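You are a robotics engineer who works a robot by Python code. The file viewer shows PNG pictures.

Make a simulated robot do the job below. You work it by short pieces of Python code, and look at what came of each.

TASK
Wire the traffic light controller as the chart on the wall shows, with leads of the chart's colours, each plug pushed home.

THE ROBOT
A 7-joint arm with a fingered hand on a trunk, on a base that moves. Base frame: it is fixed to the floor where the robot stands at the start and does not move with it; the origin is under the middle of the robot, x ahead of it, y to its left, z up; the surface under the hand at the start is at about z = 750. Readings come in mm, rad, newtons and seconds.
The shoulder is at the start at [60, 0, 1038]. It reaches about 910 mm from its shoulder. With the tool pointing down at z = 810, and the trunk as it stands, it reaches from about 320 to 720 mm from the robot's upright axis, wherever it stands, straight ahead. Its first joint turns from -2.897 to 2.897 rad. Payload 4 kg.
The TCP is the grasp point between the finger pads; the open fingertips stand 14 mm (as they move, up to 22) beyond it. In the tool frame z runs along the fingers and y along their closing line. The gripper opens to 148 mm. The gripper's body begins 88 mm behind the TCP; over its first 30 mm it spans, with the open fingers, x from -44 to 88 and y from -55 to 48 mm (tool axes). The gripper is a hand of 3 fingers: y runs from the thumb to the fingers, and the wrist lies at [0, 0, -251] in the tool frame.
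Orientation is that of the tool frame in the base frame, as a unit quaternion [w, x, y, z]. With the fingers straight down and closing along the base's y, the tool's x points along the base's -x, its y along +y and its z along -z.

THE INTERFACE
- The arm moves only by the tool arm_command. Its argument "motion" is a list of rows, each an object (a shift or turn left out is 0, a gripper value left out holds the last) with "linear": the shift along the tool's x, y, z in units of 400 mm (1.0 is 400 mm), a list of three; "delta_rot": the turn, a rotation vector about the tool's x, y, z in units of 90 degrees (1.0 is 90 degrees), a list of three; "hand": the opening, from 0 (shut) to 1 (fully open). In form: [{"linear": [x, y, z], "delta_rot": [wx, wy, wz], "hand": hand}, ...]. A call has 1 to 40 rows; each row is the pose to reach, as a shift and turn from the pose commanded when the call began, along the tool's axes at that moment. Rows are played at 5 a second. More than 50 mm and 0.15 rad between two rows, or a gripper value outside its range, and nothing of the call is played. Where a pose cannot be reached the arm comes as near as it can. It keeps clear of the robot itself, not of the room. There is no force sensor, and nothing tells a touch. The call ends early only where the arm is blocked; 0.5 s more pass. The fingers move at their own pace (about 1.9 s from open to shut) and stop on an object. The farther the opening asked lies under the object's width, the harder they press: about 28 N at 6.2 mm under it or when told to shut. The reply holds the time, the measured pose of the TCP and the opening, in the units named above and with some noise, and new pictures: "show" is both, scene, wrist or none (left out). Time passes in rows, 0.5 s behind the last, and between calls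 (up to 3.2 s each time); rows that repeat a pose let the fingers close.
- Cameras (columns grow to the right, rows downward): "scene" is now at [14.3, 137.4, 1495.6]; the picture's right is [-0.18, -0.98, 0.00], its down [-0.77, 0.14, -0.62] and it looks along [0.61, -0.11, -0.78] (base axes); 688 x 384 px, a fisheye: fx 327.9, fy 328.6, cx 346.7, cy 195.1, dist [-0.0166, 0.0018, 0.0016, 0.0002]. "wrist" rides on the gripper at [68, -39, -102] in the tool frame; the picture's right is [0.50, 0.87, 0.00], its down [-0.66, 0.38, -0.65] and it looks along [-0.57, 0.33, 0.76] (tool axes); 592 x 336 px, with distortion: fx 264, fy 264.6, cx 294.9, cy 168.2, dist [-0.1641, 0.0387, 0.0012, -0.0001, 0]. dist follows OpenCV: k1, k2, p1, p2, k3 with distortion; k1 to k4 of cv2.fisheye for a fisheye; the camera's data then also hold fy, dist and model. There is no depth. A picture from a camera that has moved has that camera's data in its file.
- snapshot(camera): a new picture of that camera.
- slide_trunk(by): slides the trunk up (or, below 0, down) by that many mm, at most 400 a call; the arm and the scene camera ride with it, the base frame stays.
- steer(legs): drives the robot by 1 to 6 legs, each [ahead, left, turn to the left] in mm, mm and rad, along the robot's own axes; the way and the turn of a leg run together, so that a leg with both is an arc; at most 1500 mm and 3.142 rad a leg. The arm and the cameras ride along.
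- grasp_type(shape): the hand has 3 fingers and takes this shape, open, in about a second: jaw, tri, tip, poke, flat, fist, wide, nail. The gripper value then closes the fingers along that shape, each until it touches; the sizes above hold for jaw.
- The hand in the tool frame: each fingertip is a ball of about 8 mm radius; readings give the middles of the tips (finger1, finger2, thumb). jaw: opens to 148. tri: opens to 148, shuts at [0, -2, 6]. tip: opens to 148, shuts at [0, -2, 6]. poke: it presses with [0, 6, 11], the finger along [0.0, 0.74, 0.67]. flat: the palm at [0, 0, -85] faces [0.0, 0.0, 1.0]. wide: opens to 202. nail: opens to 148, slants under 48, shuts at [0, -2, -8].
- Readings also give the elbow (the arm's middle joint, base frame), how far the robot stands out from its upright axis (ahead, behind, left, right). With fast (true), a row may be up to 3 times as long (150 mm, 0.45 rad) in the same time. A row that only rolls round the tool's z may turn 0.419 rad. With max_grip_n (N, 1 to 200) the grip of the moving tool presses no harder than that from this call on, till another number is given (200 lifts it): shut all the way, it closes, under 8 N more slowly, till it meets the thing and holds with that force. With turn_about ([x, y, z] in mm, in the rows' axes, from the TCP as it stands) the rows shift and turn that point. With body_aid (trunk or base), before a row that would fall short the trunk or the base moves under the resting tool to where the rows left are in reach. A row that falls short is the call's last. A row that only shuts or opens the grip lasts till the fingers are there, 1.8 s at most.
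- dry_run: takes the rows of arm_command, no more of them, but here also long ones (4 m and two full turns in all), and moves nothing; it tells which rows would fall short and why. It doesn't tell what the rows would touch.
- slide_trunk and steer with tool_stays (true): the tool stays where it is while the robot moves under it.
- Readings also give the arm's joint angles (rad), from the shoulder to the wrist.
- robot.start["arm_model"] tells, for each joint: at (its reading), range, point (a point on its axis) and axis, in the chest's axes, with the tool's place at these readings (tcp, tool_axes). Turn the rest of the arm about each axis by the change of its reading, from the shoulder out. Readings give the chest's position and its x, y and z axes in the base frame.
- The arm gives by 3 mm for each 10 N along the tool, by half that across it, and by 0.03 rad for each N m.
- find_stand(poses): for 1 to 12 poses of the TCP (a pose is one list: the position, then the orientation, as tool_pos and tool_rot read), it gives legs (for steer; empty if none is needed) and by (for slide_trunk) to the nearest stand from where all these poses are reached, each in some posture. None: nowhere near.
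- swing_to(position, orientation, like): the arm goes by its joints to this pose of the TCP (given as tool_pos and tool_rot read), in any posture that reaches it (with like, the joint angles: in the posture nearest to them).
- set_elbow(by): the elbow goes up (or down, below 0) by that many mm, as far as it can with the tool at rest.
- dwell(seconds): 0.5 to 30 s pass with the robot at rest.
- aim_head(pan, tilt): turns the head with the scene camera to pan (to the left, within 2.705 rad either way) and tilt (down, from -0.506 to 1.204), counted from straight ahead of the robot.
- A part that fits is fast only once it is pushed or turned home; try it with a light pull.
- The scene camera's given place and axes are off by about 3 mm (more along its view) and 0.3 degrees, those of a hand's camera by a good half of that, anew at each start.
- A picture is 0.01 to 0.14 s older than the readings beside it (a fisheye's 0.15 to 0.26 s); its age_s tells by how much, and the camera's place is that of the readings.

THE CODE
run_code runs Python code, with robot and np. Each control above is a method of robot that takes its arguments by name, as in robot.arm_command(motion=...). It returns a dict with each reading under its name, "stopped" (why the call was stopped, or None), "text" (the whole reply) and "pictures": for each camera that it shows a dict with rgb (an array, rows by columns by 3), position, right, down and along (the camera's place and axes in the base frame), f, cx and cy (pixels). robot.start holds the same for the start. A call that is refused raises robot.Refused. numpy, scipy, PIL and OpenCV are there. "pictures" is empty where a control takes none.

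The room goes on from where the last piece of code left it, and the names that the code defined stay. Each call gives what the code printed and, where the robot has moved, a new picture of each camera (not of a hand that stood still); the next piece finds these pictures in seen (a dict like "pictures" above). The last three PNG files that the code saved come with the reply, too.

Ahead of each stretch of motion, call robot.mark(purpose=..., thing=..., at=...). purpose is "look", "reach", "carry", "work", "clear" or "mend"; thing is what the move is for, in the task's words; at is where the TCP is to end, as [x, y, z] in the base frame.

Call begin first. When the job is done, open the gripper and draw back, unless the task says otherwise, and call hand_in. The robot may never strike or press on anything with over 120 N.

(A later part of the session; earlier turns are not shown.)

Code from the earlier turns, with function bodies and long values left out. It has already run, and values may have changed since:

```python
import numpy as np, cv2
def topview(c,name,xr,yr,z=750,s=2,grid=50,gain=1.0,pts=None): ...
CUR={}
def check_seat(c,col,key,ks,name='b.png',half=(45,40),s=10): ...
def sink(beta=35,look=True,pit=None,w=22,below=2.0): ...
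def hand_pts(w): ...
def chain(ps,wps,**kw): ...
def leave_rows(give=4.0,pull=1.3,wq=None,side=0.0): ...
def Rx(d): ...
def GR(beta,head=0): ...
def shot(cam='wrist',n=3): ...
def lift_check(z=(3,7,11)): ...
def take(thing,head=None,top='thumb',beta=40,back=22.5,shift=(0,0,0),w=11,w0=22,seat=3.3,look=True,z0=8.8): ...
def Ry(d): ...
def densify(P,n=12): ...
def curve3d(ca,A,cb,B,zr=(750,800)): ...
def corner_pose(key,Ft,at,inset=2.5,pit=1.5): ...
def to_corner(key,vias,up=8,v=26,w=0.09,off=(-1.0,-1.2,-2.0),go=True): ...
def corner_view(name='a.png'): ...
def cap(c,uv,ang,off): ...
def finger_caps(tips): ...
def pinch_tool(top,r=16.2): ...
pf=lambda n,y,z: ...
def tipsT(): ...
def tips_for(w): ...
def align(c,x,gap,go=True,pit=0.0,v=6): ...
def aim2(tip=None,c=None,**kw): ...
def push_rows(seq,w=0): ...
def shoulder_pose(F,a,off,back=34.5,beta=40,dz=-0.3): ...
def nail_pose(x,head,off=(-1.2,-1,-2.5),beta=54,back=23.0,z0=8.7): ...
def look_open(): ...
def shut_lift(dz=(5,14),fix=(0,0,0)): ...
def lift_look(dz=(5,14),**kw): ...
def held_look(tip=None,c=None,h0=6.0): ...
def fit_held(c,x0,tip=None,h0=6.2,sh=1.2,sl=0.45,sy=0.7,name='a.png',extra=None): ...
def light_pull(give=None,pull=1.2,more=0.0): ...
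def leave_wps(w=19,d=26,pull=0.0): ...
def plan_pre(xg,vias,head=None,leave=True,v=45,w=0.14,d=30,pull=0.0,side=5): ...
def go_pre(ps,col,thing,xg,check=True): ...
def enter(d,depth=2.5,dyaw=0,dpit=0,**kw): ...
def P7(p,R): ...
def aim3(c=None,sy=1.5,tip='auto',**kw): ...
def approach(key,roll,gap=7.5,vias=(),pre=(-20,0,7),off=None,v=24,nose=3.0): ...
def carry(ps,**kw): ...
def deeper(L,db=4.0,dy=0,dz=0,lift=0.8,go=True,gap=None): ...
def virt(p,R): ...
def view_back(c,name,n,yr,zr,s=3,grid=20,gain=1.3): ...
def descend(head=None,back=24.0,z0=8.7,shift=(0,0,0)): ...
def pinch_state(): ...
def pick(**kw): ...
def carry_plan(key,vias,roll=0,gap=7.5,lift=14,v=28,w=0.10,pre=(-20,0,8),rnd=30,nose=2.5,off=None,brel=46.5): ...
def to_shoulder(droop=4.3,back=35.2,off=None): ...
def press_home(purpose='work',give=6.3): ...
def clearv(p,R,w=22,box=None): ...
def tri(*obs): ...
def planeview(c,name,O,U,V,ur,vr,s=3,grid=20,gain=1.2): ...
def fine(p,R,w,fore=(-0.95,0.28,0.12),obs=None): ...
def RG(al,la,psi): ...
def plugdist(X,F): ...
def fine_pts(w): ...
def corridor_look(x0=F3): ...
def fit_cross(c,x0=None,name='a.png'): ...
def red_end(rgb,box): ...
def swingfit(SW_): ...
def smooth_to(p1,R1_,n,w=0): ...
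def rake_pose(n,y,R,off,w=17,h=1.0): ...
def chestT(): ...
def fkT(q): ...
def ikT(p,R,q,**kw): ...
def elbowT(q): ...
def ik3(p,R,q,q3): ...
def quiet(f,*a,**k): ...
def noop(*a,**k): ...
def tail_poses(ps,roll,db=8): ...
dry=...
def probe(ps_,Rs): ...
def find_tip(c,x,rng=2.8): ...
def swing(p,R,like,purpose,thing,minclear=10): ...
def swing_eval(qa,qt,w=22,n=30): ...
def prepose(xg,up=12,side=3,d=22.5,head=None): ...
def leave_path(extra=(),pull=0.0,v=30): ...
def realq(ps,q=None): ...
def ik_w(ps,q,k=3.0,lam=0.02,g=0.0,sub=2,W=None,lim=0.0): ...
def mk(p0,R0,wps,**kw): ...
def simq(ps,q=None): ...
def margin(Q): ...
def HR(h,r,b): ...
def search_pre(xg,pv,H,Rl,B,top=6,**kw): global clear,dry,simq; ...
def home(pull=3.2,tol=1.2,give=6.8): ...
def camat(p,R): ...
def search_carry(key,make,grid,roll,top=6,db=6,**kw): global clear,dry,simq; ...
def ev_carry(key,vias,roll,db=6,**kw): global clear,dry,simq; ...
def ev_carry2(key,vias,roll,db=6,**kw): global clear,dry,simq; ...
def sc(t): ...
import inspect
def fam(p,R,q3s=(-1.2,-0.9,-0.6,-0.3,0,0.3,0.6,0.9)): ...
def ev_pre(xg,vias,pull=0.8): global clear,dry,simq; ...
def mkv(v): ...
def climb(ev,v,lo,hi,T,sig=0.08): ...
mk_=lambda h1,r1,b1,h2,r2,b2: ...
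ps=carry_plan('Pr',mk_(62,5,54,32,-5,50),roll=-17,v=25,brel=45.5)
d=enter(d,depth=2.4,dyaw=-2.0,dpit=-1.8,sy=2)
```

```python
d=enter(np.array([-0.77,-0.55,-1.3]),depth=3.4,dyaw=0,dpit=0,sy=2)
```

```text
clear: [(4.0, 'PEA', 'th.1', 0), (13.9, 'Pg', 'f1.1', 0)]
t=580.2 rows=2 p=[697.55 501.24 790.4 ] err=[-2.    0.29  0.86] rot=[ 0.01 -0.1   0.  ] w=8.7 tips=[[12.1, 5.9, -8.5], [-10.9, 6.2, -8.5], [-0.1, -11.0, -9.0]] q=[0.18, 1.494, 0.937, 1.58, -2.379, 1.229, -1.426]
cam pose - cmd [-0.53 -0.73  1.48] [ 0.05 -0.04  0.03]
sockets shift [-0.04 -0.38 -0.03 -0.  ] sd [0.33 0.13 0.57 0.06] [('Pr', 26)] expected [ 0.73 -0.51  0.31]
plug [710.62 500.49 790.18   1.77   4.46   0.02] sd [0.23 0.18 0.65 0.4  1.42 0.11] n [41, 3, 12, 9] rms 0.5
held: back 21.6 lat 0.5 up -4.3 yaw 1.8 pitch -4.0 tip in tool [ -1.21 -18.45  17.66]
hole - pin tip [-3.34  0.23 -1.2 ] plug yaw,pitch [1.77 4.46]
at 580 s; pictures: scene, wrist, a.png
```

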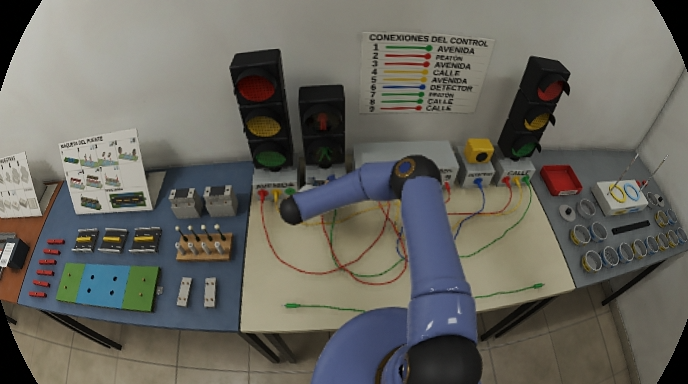

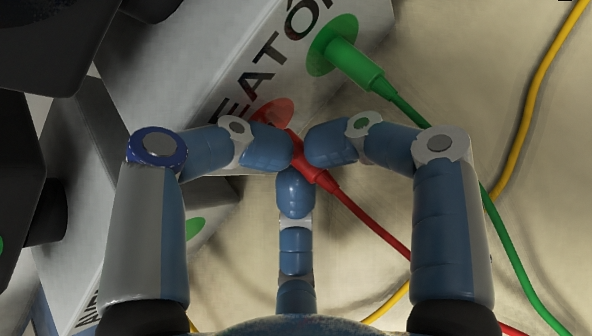

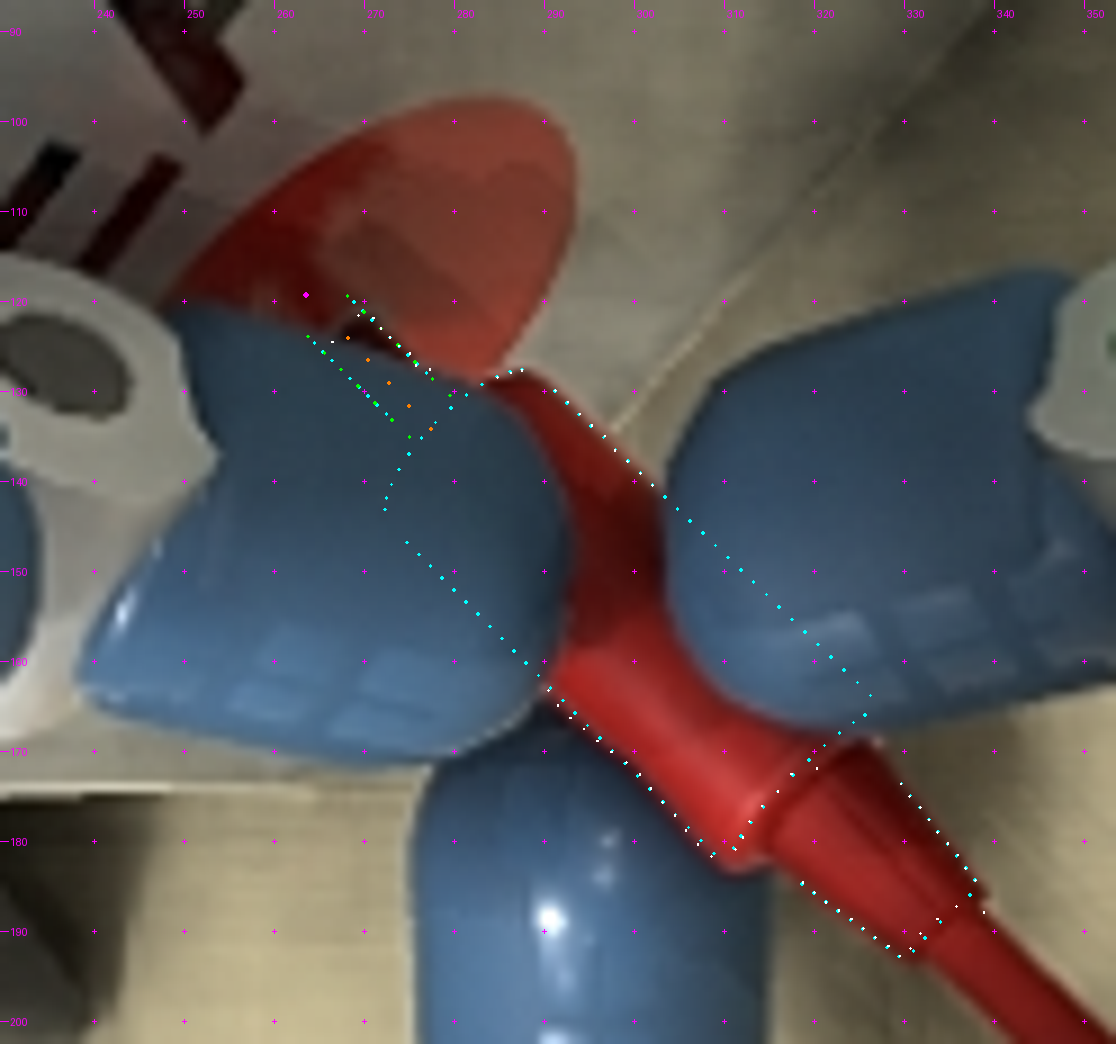

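```python
x=deeper(5.3,7,0.2,-0.3); print(CUR['S'][0]-x[0])
```

```text
clear: [(2.7, 'PEA', 'th.1', 0), (10.7, 'Pg', 'f1.1', 0), (21.7, 'hPEA', 'th.2', 0)]
t=581.4 rows=3 p=[702.74 501.33 790.7 ] err=[-1.75 -0.15 -0.4 ] rot=[ 0.17  0.31 -0.41] w=9.3 tips=[[12.1, 5.9, -8.5], [-10.9, 6.2, -8.5], [0.3, -8.1, -10.9]] q=[0.171, 1.504, 0.887, 1.613, -2.524, 1.253, -1.312]
cam pose - cmd [-2.13 -0.13 -0.39] [ 0.02  0.4  -0.22]
sockets shift [-1.05 -0.3  -0.54 -0.  ] sd [0.36 0.13 0.53 0.06] [('Pr', 26)] expected [-0.19  0.01  0.01]
plug [714.16 501.19 788.85   0.31   5.76   0.12] sd [0.48 0.2  0.55 0.63 2.04 0.13] n [35, 6, 13, 9] rms 0.49
pin depth 7.92 yaw 0.3 pitch 5.8
  tip behind front 21.8 offset [ -0.77 -10.85   8.16] dist 13.6
  tip behind front 21.9 offset [-0.19 11.1   1.3 ] dist 11.2
  tip behind front 13.7 offset [-1.62  3.82 15.88] dist 16.4
6.046674110146455
at 581 s; pictures: scene, wrist, a.png
```

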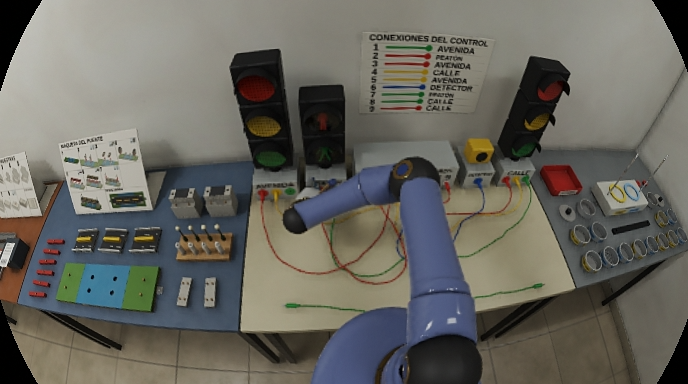

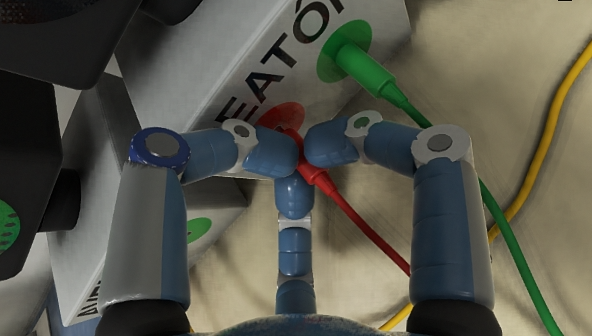

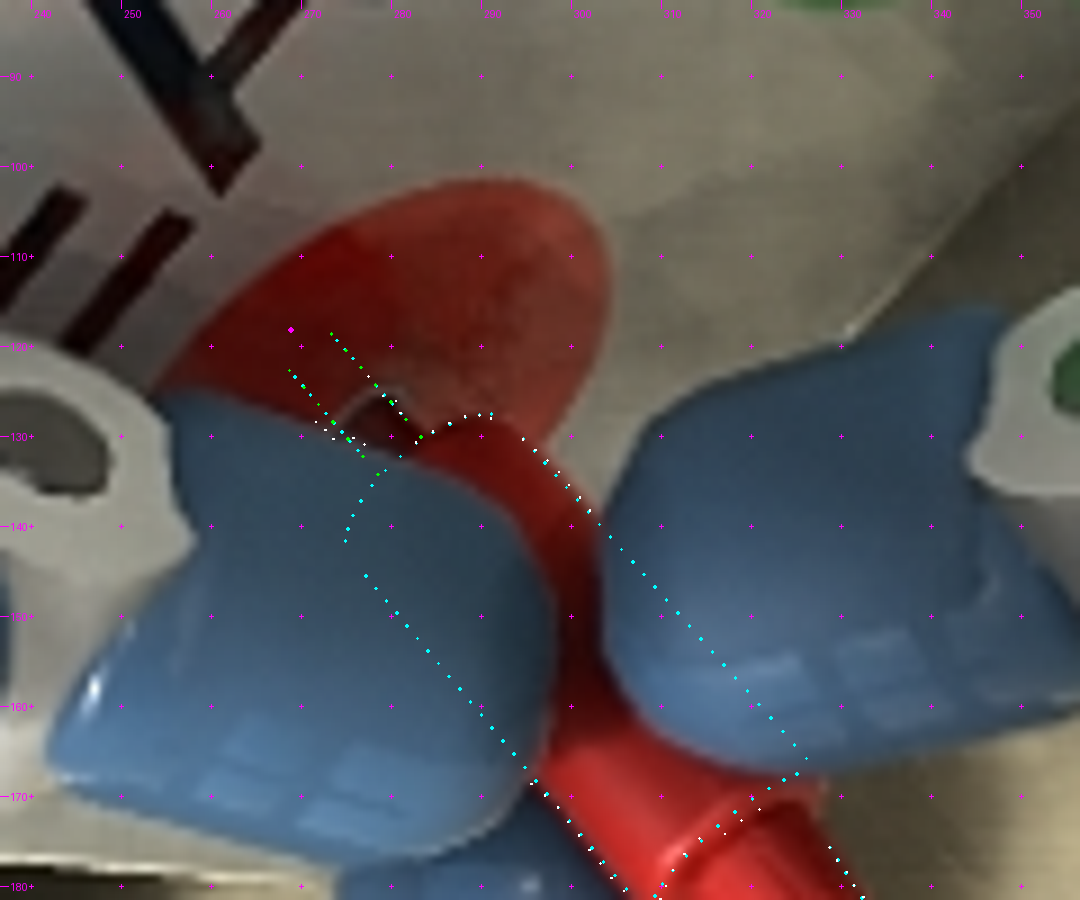

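```python
src=inspect.getsource(press_home).replace("def press_home(purpose='work',give=6.3):","def press_home2(purpose='work',give=6.3,rise=1.0):").replace("pE=p0+(Mend-M)","pE=p0+(Mend-M)+[0,0,rise]")
exec(src)
ok=to_shoulder()
```

```text
clear: [(1.8, 'PEA', 'th.1', 0), (9.5, 'Pg', 'f1.1', 0), (22.7, 'hPEA', 'th.2', 0)]
t=582.5 rows=3 p=[690.91 501.04 786.9 ] err=[ 0.48 -0.24 -0.24] rot=[-0.37 -0.02 -0.05] w=16.2 tips=[[15.3, 8.4, -8.1], [-14.3, 7.5, -7.0], [0.2, -14.1, -9.5]] q=[0.187, 1.503, 0.894, 1.649, -2.515, 1.257, -1.332]
cam pose - cmd [ 1.57 -1.52  0.06] [-0.22  0.11 -0.04]
sockets shift [-0.06 -1.56 -0.47 -0.01] sd [0.36 0.13 0.47 0.05] [('Pr', 29)] expected [ 0.55 -0.64  0.15]
plug [714.46 499.74 789.15   0.27   4.31   0.1 ] sd [0.5  0.21 0.57 0.49 1.47 0.12] n [49, 11, 16, 8] rms 0.51
pin depth 7.23 yaw 0.3 pitch 4.3
  tip behind front 33.9 offset [ -0.23 -14.79   3.98] dist 15.3
  tip behind front 33.0 offset [ 0.3  13.47 -4.87] dist 14.3
  tip behind front 19.5 offset [-1.21  4.92 15.72] dist 16.5
shoulder ok True 34.1 [ 0.03 -0.11 -0.33]
at 582 s; pictures: scene, wrist, b.png
```

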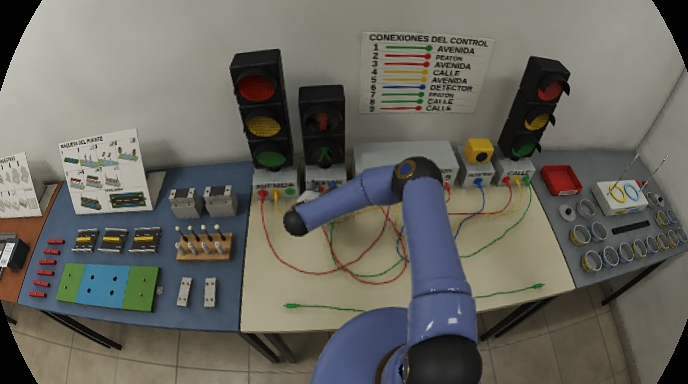

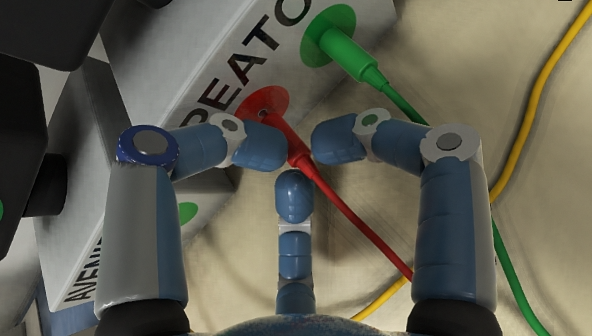

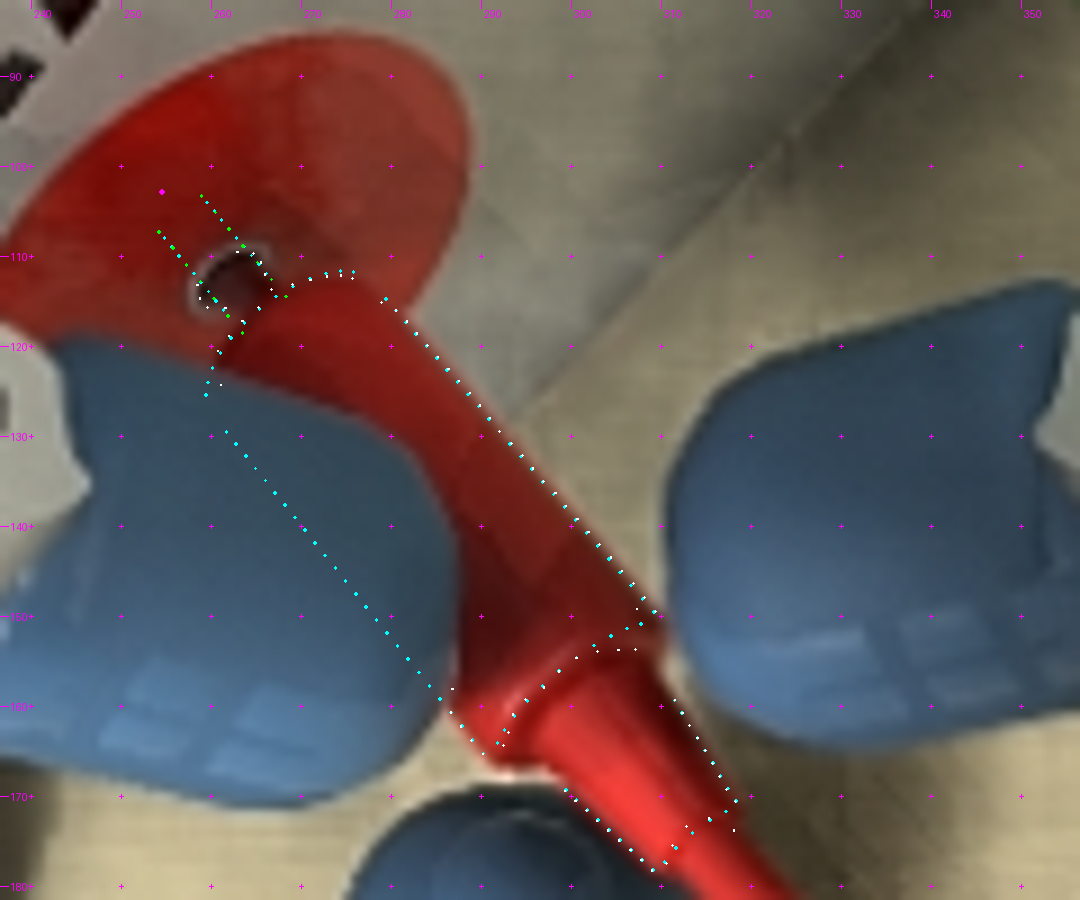

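```python
x=press_home2(give=6.8,rise=1.0); _=check_seat(CUR['cs'],'red','Pr',['Pr'],name='c.png',half=(45,45),s=11)
```

```text
back 34.1 off [ 0.03 -0.11 -0.33] gap 6.7 push [14.26  0.04  2.16]
t=584.6 rows=6 p=[698.71 502.73 790.2 ] err=[-5.29  1.44  1.04] rot=[-0.12  0.03 -0.19] w=9.2 tips=[[11.4, 6.6, -9.4], [-10.4, 7.0, -8.9], [-0.5, -9.9, -9.7]] q=[0.178, 1.496, 0.894, 1.618, -2.496, 1.232, -1.349]
cam pose - cmd [-3.88  2.05  0.43] [-0.17  0.16 -0.08]
sockets shift [-0.13  0.89 -1.07 -0.01] sd [0.34 0.13 0.5  0.06] [('Pr', 29)] expected [ 0.71  0.3  -0.31]
plug [720.8  502.56 789.12   0.27  -0.74   0.08] sd [0.47 0.22 0.55 0.66 1.46 0.16] n [29, 8, 10, 0] rms 0.51
pin depth 13.66 yaw 0.3 pitch -0.7
  tip behind front 32.2 offset [ 0.1  -9.65  4.38] dist 10.6
  tip behind front 31.9 offset [-0.09 10.99 -2.65] dist 11.3
  tip behind front 21.8 offset [ 0.15  5.44 13.24] dist 14.3
give -4.6
sockets shift [-0.13  0.89 -1.07 -0.01] sd [0.34 0.13 0.5  0.06] [('Pr', 29)] expected [ 0.71  0.3  -0.31]
plug [721.32 502.54 789.09  -0.4    1.1    0.11] sd [0.33 0.18 0.33 0.57 1.13 0.16] n [29, 9, 10, 0] rms 0.58
Pr gap to the face -0.18
at 585 s; pictures: scene, wrist, a.png, c.png
```

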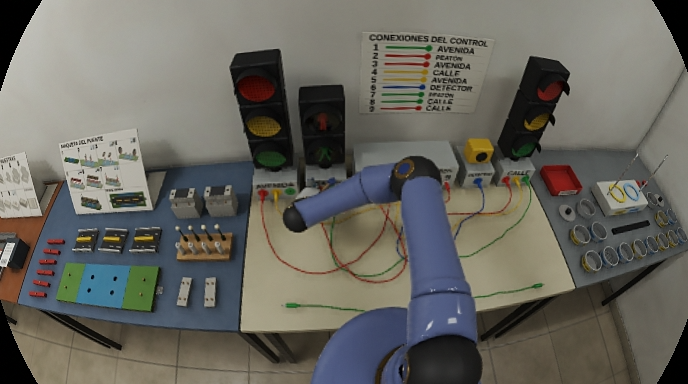

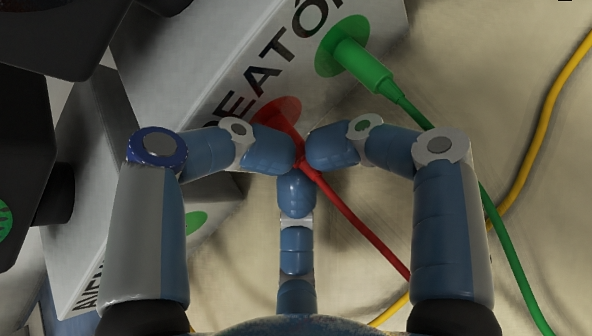

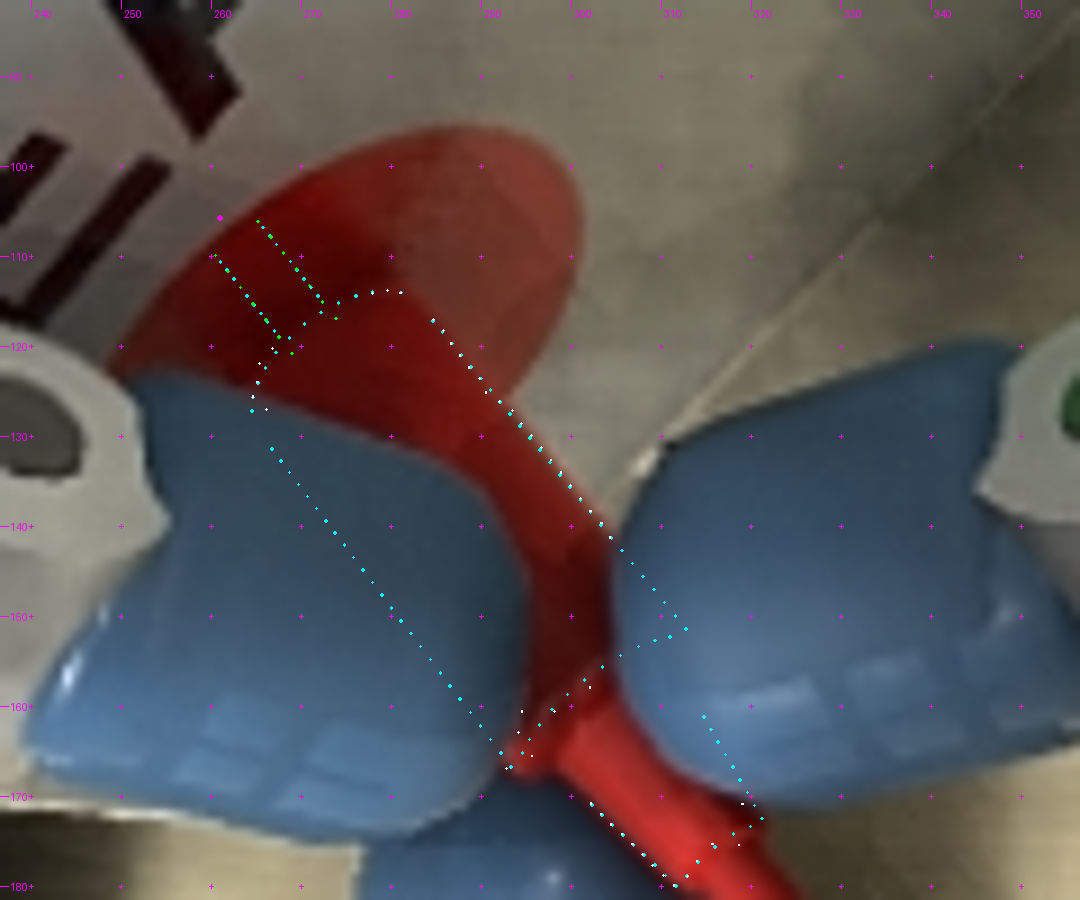

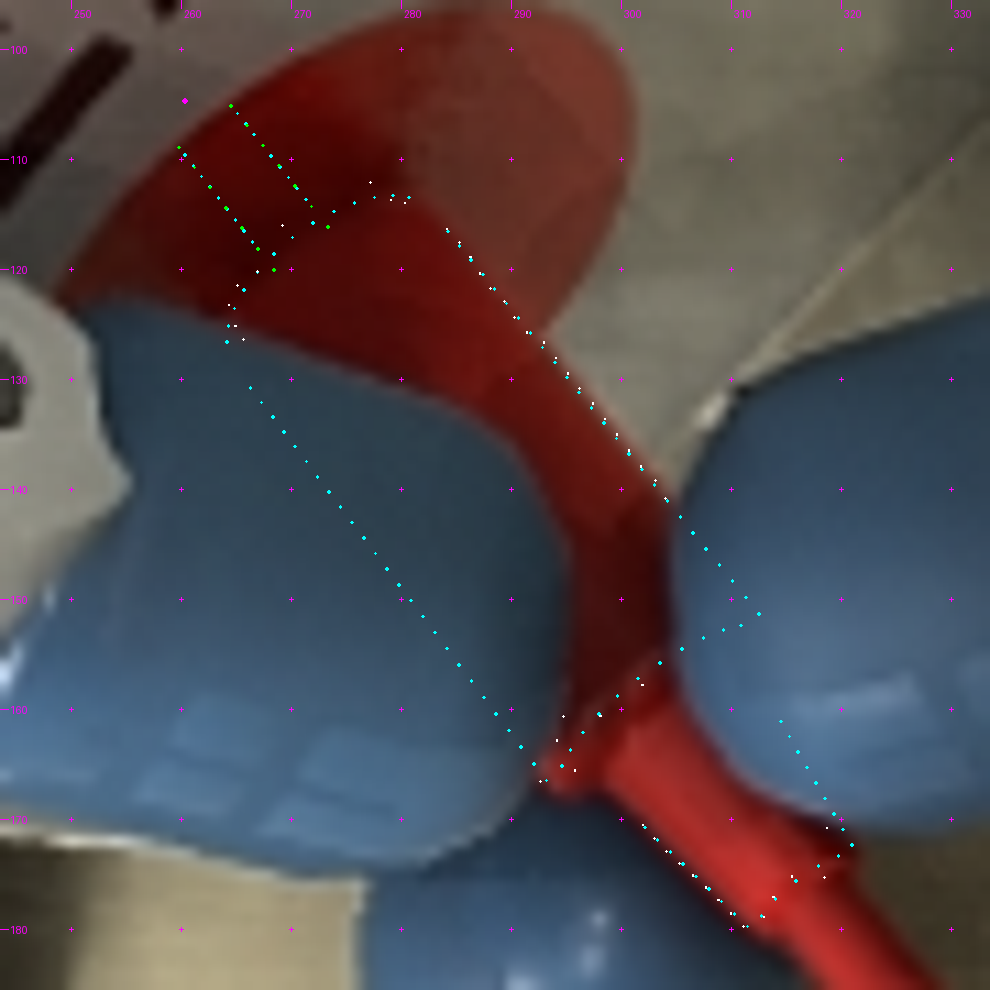

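```python
x=light_pull(give=-CUR['give']-0.7,pull=3.4,more=1.5); _=check_seat(CUR['cs'],'red','Pr',['Pr'],name='a.png',half=(45,45),s=9)
cs=shot('scene'); topview(cs,'t.png',(270,760),(-320,780),z=754,s=1.4); topview(cs,'u.png',(290,470),(480,740),z=756,s=4.5)
```

```text
t=585.8 rows=4 p=[697.78 502.07 791.4 ] err=[1.06 0.58 1.57] rot=[-0.21 -0.08 -0.14] w=8.3 tips=[[11.0, 7.4, -8.1], [-10.7, 6.4, -7.7], [0.7, -8.9, -10.1]] q=[0.19, 1.499, 0.904, 1.635, -2.508, 1.248, -1.349]
cam pose - cmd [1.23 0.79 0.14] [-0.05 -0.05 -0.11]
sockets shift [-0.97  0.57 -1.78 -0.02] sd [0.35 0.14 0.51 0.06] [('Pr', 28)] expected [ 0.08  0.1  -0.72]
plug [720.63 502.01 788.4   -0.07   1.04   0.1 ] sd [0.5  0.23 0.53 0.74 1.5  0.17] n [29, 8, 6, 0] rms 0.48
pin depth 14.34 yaw -0.1 pitch 1.0
  tip behind front 33.6 offset [ -0.1  -10.41   4.94] dist 11.5
  tip behind front 32.7 offset [ 0.03 10.48 -0.95] dist 10.5
  tip behind front 24.4 offset [-0.27  3.47 14.93] dist 15.3
sockets shift [-0.97  0.57 -1.78 -0.02] sd [0.35 0.14 0.51 0.06] [('Pr', 28)] expected [ 0.08  0.1  -0.72]
plug [720.72 502.04 788.33  -0.16   1.39   0.11] sd [0.33 0.18 0.33 0.59 1.06 0.16] n [29, 8, 6, 0] rms 0.49
Pr gap to the face -0.43
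at 586 s; pictures: scene, wrist, a.png, t.png, u.png
```

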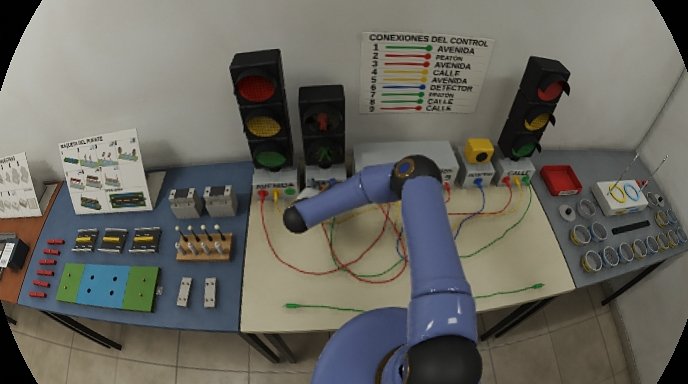

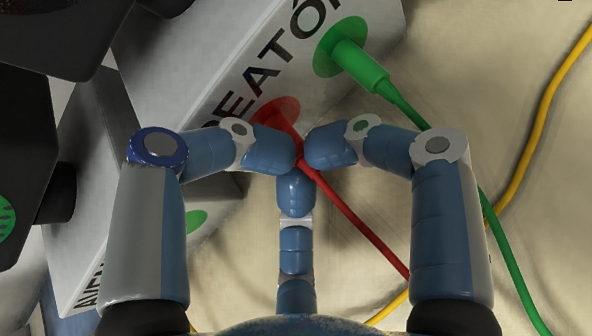

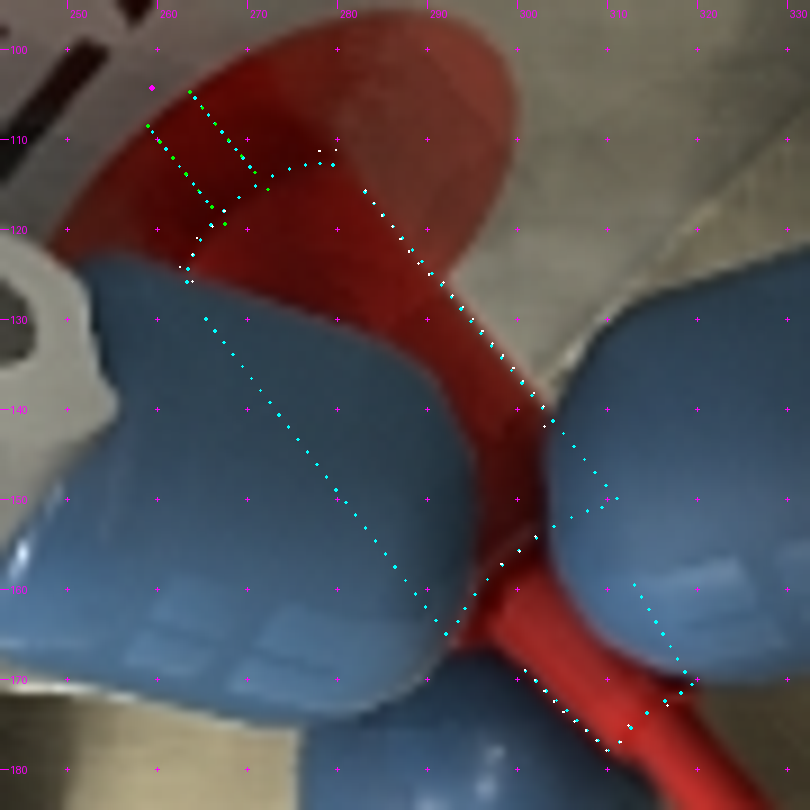

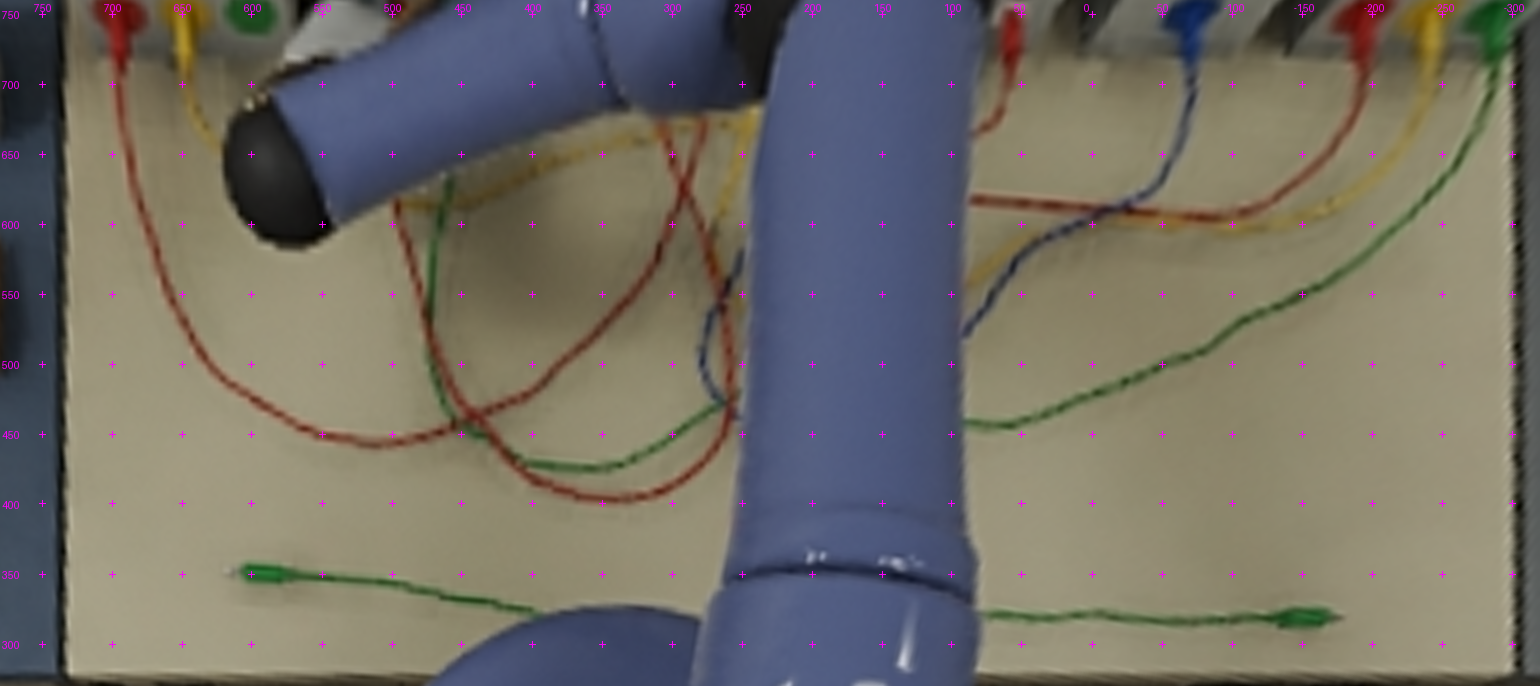

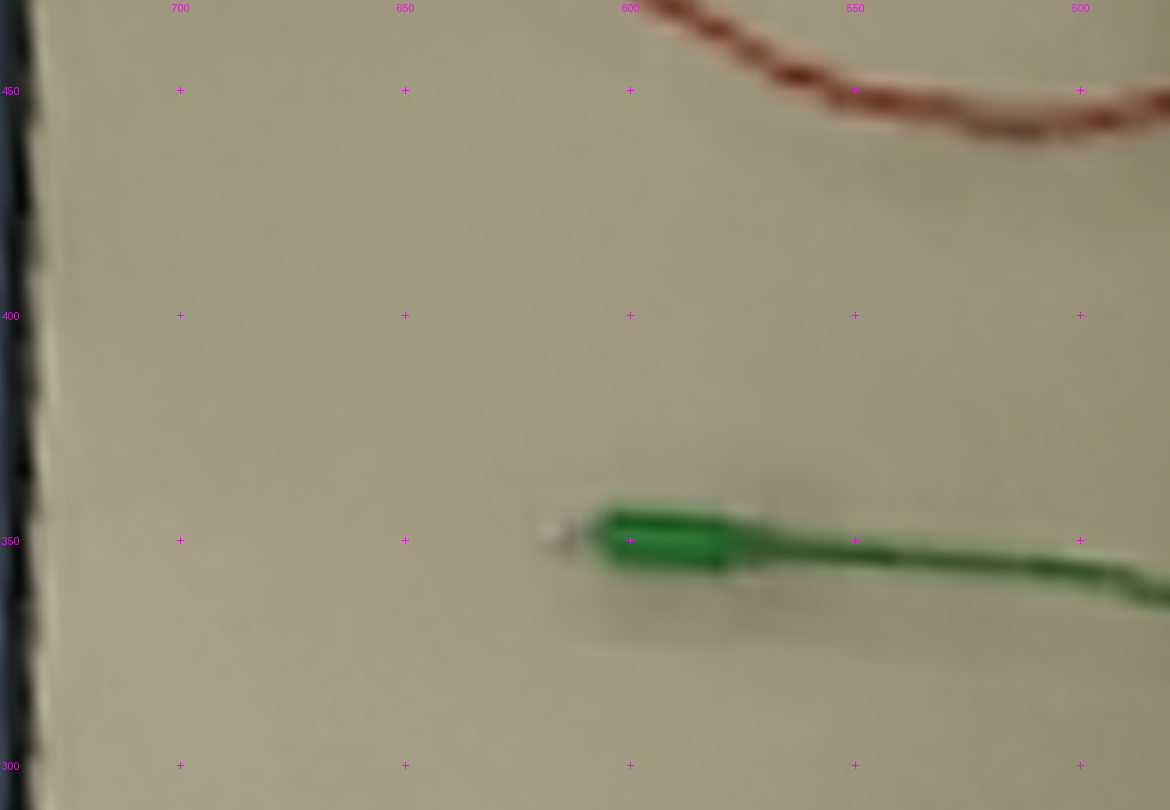

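```python
xg=np.array([351.,604.,756.1,87.,0.])
res=search_pre(xg,[((560,540,865),None),((420,570,835),(68,0,55))],[20,35],[-15,0,10],[50,58],leave=True,pull=0.8)
for x_ in ([350,20,756.1,-100,0],[360,40,756.1,-115,0],[340,80,756.1,-100,0]):
    print(x_); fam(*nail_pose(np.array(x_,float),x_[3]),(-0.3,0,0.3,0.6))
print('Ag deep'); fam(np.array([702,594,791]),HR(0,18,40),(0.6,0.9,1.1))
print('s1 deep'); fam(np.array([702,356,791]),HR(0,-27,40),(-0.3,0,0.3,0.6))
```

```text
(np.float64(0.116), (20, 10, 58), 20, 0.17, np.float64(0.12), [0.49, 1.42, 0.81, 2.33, -2.68, 0.43, -2.19])
(np.float64(0.116), (35, -15, 58), 18, 0.17, np.float64(0.12), [0.49, 1.42, 0.81, 2.33, -2.68, 0.43, -2.18])
(np.float64(0.115), (20, 0, 58), 19, 0.17, np.float64(0.13), [0.5, 1.43, 0.82, 2.33, -2.66, 0.43, -2.2])
(np.float64(0.114), (35, 0, 58), 18, 0.17, np.float64(0.14), [0.5, 1.43, 0.82, 2.33, -2.66, 0.43, -2.21])
(np.float64(0.112), (20, -15, 58), 19, 0.17, np.float64(0.13), [0.5, 1.44, 0.82, 2.33, -2.65, 0.44, -2.23])
(np.float64(0.105), (35, 10, 58), 19, 0.17, np.float64(0.16), [0.5, 1.44, 0.82, 2.33, -2.64, 0.44, -2.23])
[350, 20, 756.1, -100, 0]
-0.3 [([0.23, 1.06, -0.3, 2.18, -2.04, 0.4, 0.32], 0.39), ([0.23, 1.06, -0.3, 2.18, 1.1, -0.4, -2.82], 0.18)]
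0 [([0.53, 1.02, 0.0, 2.18, -1.98, 0.65, 0.09], 0.39), ([0.52, 1.02, 0.0, 2.18, 1.17, -0.65, -3.05], -0.05)]
0.3 [([0.82, 1.06, 0.3, 2.18, -2.0, 0.9, -0.06], 0.39), ([0.82, 1.06, 0.3, 2.18, 1.15, -0.9, 3.08], -0.08)]
0.6 [([1.12, 1.19, 0.6, 2.18, -2.06, 1.18, -0.22], 0.39), ([1.12, 1.19, 0.6, 2.18, 1.08, -1.18, 2.92], 0.08)]
[360, 40, 756.1, -115, 0]
-0.3 [([0.16, 1.07, -0.3, 2.04, -1.22, 0.38, -0.22], 0.52), ([0.16, 1.08, -0.3, 2.04, 1.92, -0.38, 2.92], 0.08)]
0 [([0.44, 1.04, 0.0, 2.04, -1.47, 0.63, -0.1], 0.52), ([0.44, 1.04, 0.0, 2.04, 1.67, -0.63, 3.04], -0.04)]
0.3 [([0.72, 1.07, 0.3, 2.04, -1.63, 0.89, -0.1], 0.52), ([0.72, 1.07, 0.3, 2.04, 1.52, -0.89, 3.05], -0.04)]
0.6 [([1.0, 1.2, 0.6, 2.04, -1.77, 1.17, -0.14], 0.52), ([1.0, 1.2, 0.6, 2.04, 1.37, -1.17, 3.0], -0.0)]
[340, 80, 756.1, -100, 0]
-0.3 [([0.04, 1.06, -0.3, 2.28, -2.01, 0.41, 0.48], 0.28), ([0.04, 1.07, -0.3, 2.28, 1.13, -0.41, -2.66], 0.28)]
0 [([0.36, 1.02, 0.0, 2.28, -1.94, 0.67, 0.26], 0.28), ([0.36, 1.02, 0.0, 2.28, 1.2, -0.67, -2.88], 0.12)]
0.3 [([0.68, 1.06, 0.3, 2.28, -1.96, 0.94, 0.11], 0.28), ([0.68, 1.06, 0.3, 2.28, 1.18, -0.94, -3.03], -0.03)]
0.6 [([1.0, 1.21, 0.6, 2.28, -2.03, 1.24, -0.04], 0.28), ([1.0, 1.21, 0.6, 2.28, 1.11, -1.24, 3.1], -0.1)]
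Ag deep
0.6 [([0.0, 1.32, 0.6, 1.63, -2.71, 0.77, -0.43], 0.15), ([0.0, 1.32, 0.6, 1.63, 0.43, -0.77, 2.72], 0.29)]
0.9 [([0.2, 1.5, 0.9, 1.63, -2.73, 0.88, -0.77], 0.13), ([0.2, 1.5, 0.9, 1.63, 0.41, -0.89, 2.37], 0.56)]
1.1 [([0.31, 1.67, 1.1, 1.63, -2.78, 0.97, -1.02], 0.09), ([0.31, 1.67, 1.1, 1.63, 0.37, -0.97, 2.12], 0.39)]
s1 deep
-0.3 [([-0.46, 1.2, -0.3, 1.77, -2.47, 0.64, -0.46], 0.39), ([-0.46, 1.2, -0.3, 1.77, 0.67, -0.64, 2.68], 0.32)]
0 [([-0.21, 1.16, 0.0, 1.77, -2.45, 0.79, -0.75], 0.42), ([-0.21, 1.16, 0.0, 1.77, 0.7, -0.79, 2.39], 0.61)]
0.3 [([0.04, 1.2, 0.3, 1.77, -2.48, 0.95, -1.0], 0.39), ([0.04, 1.2, 0.3, 1.77, 0.66, -0.95, 2.14], 0.79)]
0.6 [([0.29, 1.31, 0.6, 1.77, -2.56, 1.11, -1.25], 0.31), ([0.29, 1.31, 0.6, 1.77, 0.58, -1.11, 1.89], 0.75)]
at 586 s; pictures: none, as the robot has not moved
```

```python
ps=plan_pre(xg,[((560,540,865),HR(32,-8,57),0),((420,570,835),HR(68,0,55),0)],leave=True,pull=0.8)
pg,Rg=nail_pose(xg,xg[3]); dry(ps+[(pg+[0,0,12],Rg,22),(pg-[0,0,3],Rg,22)])
```

```text
clear: [(29.0, 'table', 'f1.1', 12), (38.8, 'PEA', 'th.1', 0), (44.2, 'hPEA', 'th.1', 0), (47.7, 'Pg', 'f1.1', 0)]
18 rows; every row is in reach
fingertips at the last pose, as now bent (base frame): [[540.0, 410.0, 789.0], [521.0, 419.0, 790.0], [535.0, 425.0, 800.0]]
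q range [ 0.19  1.18  0.83  1.64 -2.64  0.37 -2.17  0.  ] [ 0.6   1.5   1.07  2.4  -2.25  1.27 -1.34  0.  ]
20 rows; every row is in reach
fingertips at the last pose, as now bent (base frame): [[541.0, 424.0, 759.0], [522.0, 433.0, 760.0], [535.0, 439.0, 770.0]]
at 586 s; pictures: scene, wrist
```

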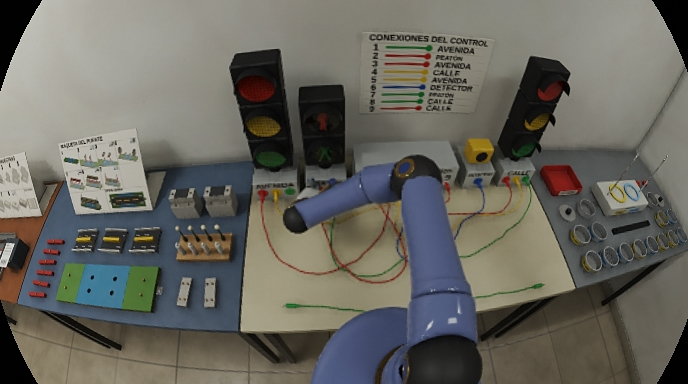

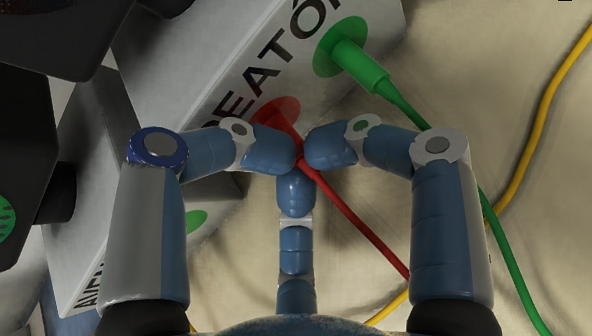

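```python
_=go_pre(ps,'green','green lead for socket 1 / AVENIDA green',xg)
```

```text
t=587.1 rows=5 p=[684.66 507.06 809.2 ] err=[ 0.4  -0.43  0.67] rot=[-0.21  0.18 -0.12] w=20.5 tips=[[16.0, 9.5, -8.0], [-15.7, 10.0, -7.7], [-0.3, -18.8, -8.0]] q=[0.195, 1.449, 0.922, 1.703, -2.468, 1.272, -1.347]
cam pose - cmd [-0.3  -0.58  2.09] [-0.14  0.29 -0.04]
sockets shift [-1.87 -0.2   0.04  0.  ] sd [0.3  0.12 0.45 0.05] [('Pr', 37)] expected [-0.35 -0.07  0.71]
plug [719.54 501.42 790.19   0.42   1.99   0.15] sd [0.31 0.13 0.34 0.41 0.98 0.08] n [54, 10, 10, 0] rms 0.45
Pr gap to the face -0.15
t=590.4 rows=13 p=[356.39 581.59 787.5 ] err=[0.41 0.06 0.69] rot=[ 0.13 -0.01  0.07] w=21.4 tips=[[17.1, 9.6, -8.0], [-15.7, 10.0, -7.7], [-0.3, -18.8, -8.0]] q=[0.553, 1.34, 0.86, 2.381, -2.559, 0.391, -2.271]
cam pose - cmd [ 0.53 -0.45  0.57] [ 0.06  0.13 -0.  ]
plug [350.26 605.49 756.06  87.32   0.08  -0.04] sd [0.22 0.2  0.39 0.46 0.68 0.09] n [53, 13, 5, 18] rms 0.31
at 590 s; pictures: scene, wrist, b.png, a.png
```

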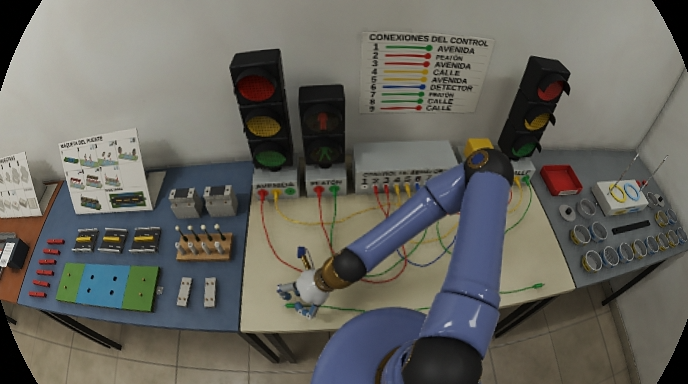

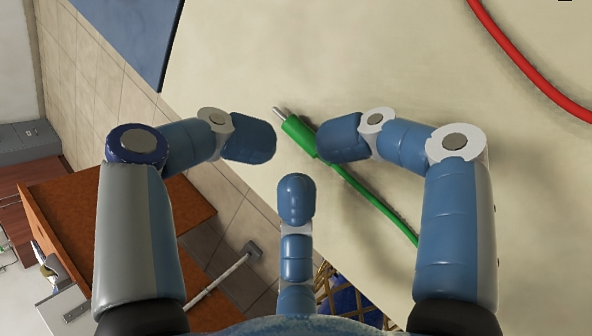

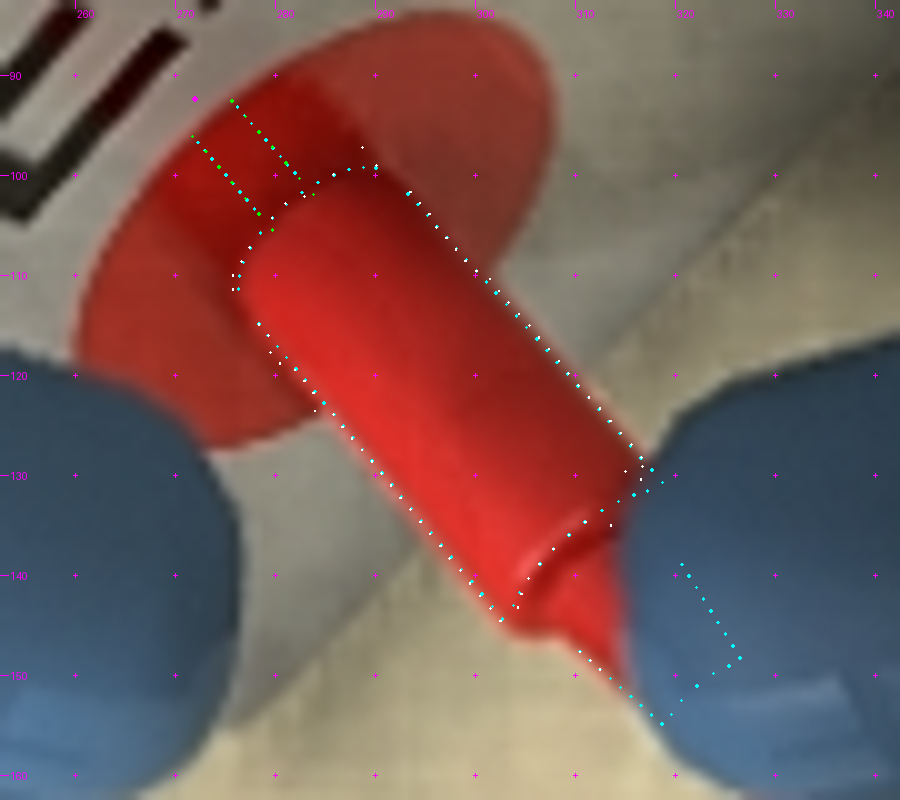

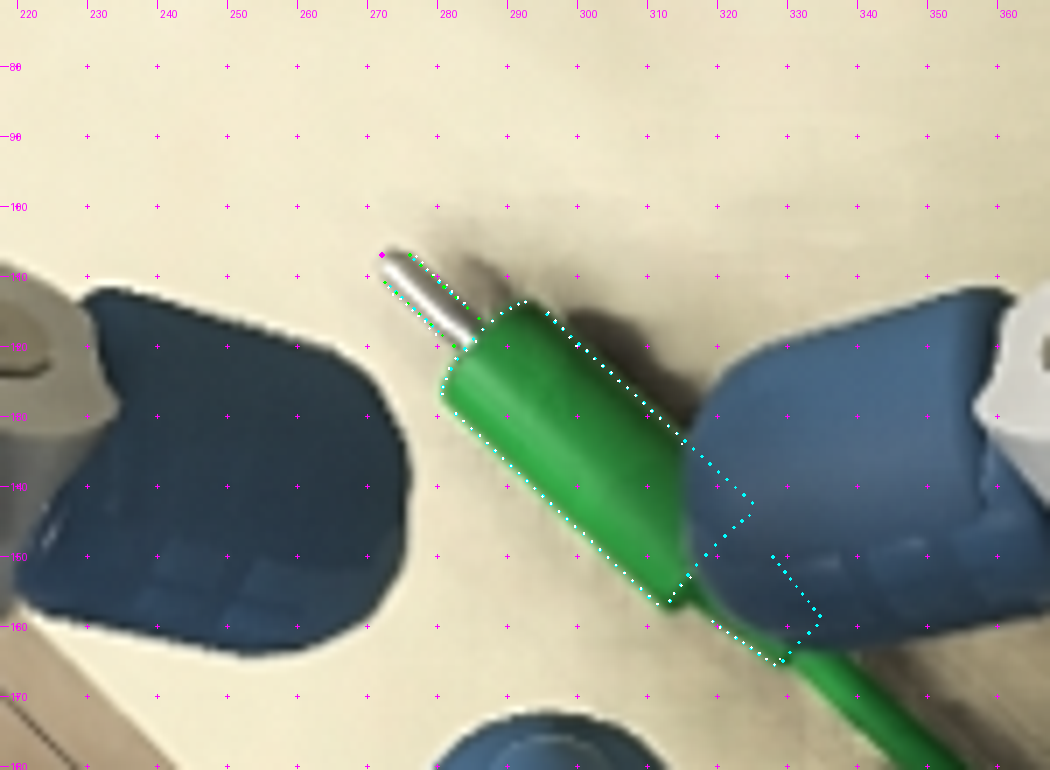

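```python
_=pick()
```

```text
clear: [(162.5, 'blocks', 'th.1', 0), (207.2, 'board', 'th.1', 0)]
t=592.1 rows=6 p=[350.76 593.47 757.5 ] err=[ 1.54 -1.45  1.03] rot=[-0.14  0.1   0.04] w=21.9 tips=[[16.0, 8.8, -7.5], [-16.0, 8.7, -8.6], [-0.3, -18.8, -8.0]] q=[0.541, 1.492, 0.85, 2.325, -2.567, 0.471, -2.354]
cam pose - cmd [-0.37 -1.15  1.9 ] [-0.1   0.02  0.12]
plug [350.46 605.43 756.22  87.13   0.25   0.03] sd [0.29 0.18 0.48 0.44 0.67 0.1 ] n [56, 10, 13, 18] rms 0.46
  tip behind front 23.2 offset [15.01 -0.77  3.15] dist 15.4
  tip behind front 23.9 offset [-16.94   0.83   4.12] dist 17.5
  tip behind front 1.1 offset [-1.39 -0.01 19.65] dist 19.7
pinch: back 23.5 left 1.0 height 9.7
nominal pinch 23.9 1.0 9.3
t=592.8 rows=1 p=[350.28 593.62 758.  ] err=[ 0.39 -1.23  2.73] rot=[-0.14  0.1   0.04] w=10.4 tips=[[10.7, 6.0, -8.1], [-11.8, 6.0, -7.2], [0.5, -12.8, -7.9]] q=[0.539, 1.492, 0.848, 2.32, -2.566, 0.466, -2.354]
cam pose - cmd [ 0.12 -1.    1.42] [-0.15  0.15  0.15]
plug [351.21 605.61 755.48  85.54   1.76   0.03] sd [0.41 0.24 0.66 1.17 1.86 0.13] n [43, 5, 11, 9] rms 0.39
  tip behind front 20.9 offset [10.7  -0.99  4.88] dist 11.8
  tip behind front 21.2 offset [-11.74   0.79   4.21] dist 12.5
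  tip behind front 5.6 offset [ 0.02 -0.47 15.28] dist 15.3
t=593.7 rows=2 p=[349.   594.21 771.3 ] err=[-0.89 -0.64  0.83] rot=[0.01 0.08 0.14] w=9.6 tips=[[10.7, 6.0, -8.1], [-12.3, 4.7, -8.0], [0.7, -11.3, -9.3]] q=[0.541, 1.45, 0.869, 2.349, -2.543, 0.463, -2.344]
cam pose - cmd [ 0.56 -1.1   1.31] [-0.13  0.14  0.1 ]
plug [350.93 606.07 767.98  86.72  -4.66   0.18] sd [0.31 0.17 0.51 0.57 0.91 0.11] n [40, 6, 10, 16] rms 0.39
held: back 21.9 lat -0.2 up -5.4 yaw -0.7 pitch -4.5 tip in tool [  0.11 -18.4   19.4 ]
at 594 s; pictures: scene, wrist, b.png, a.png
```

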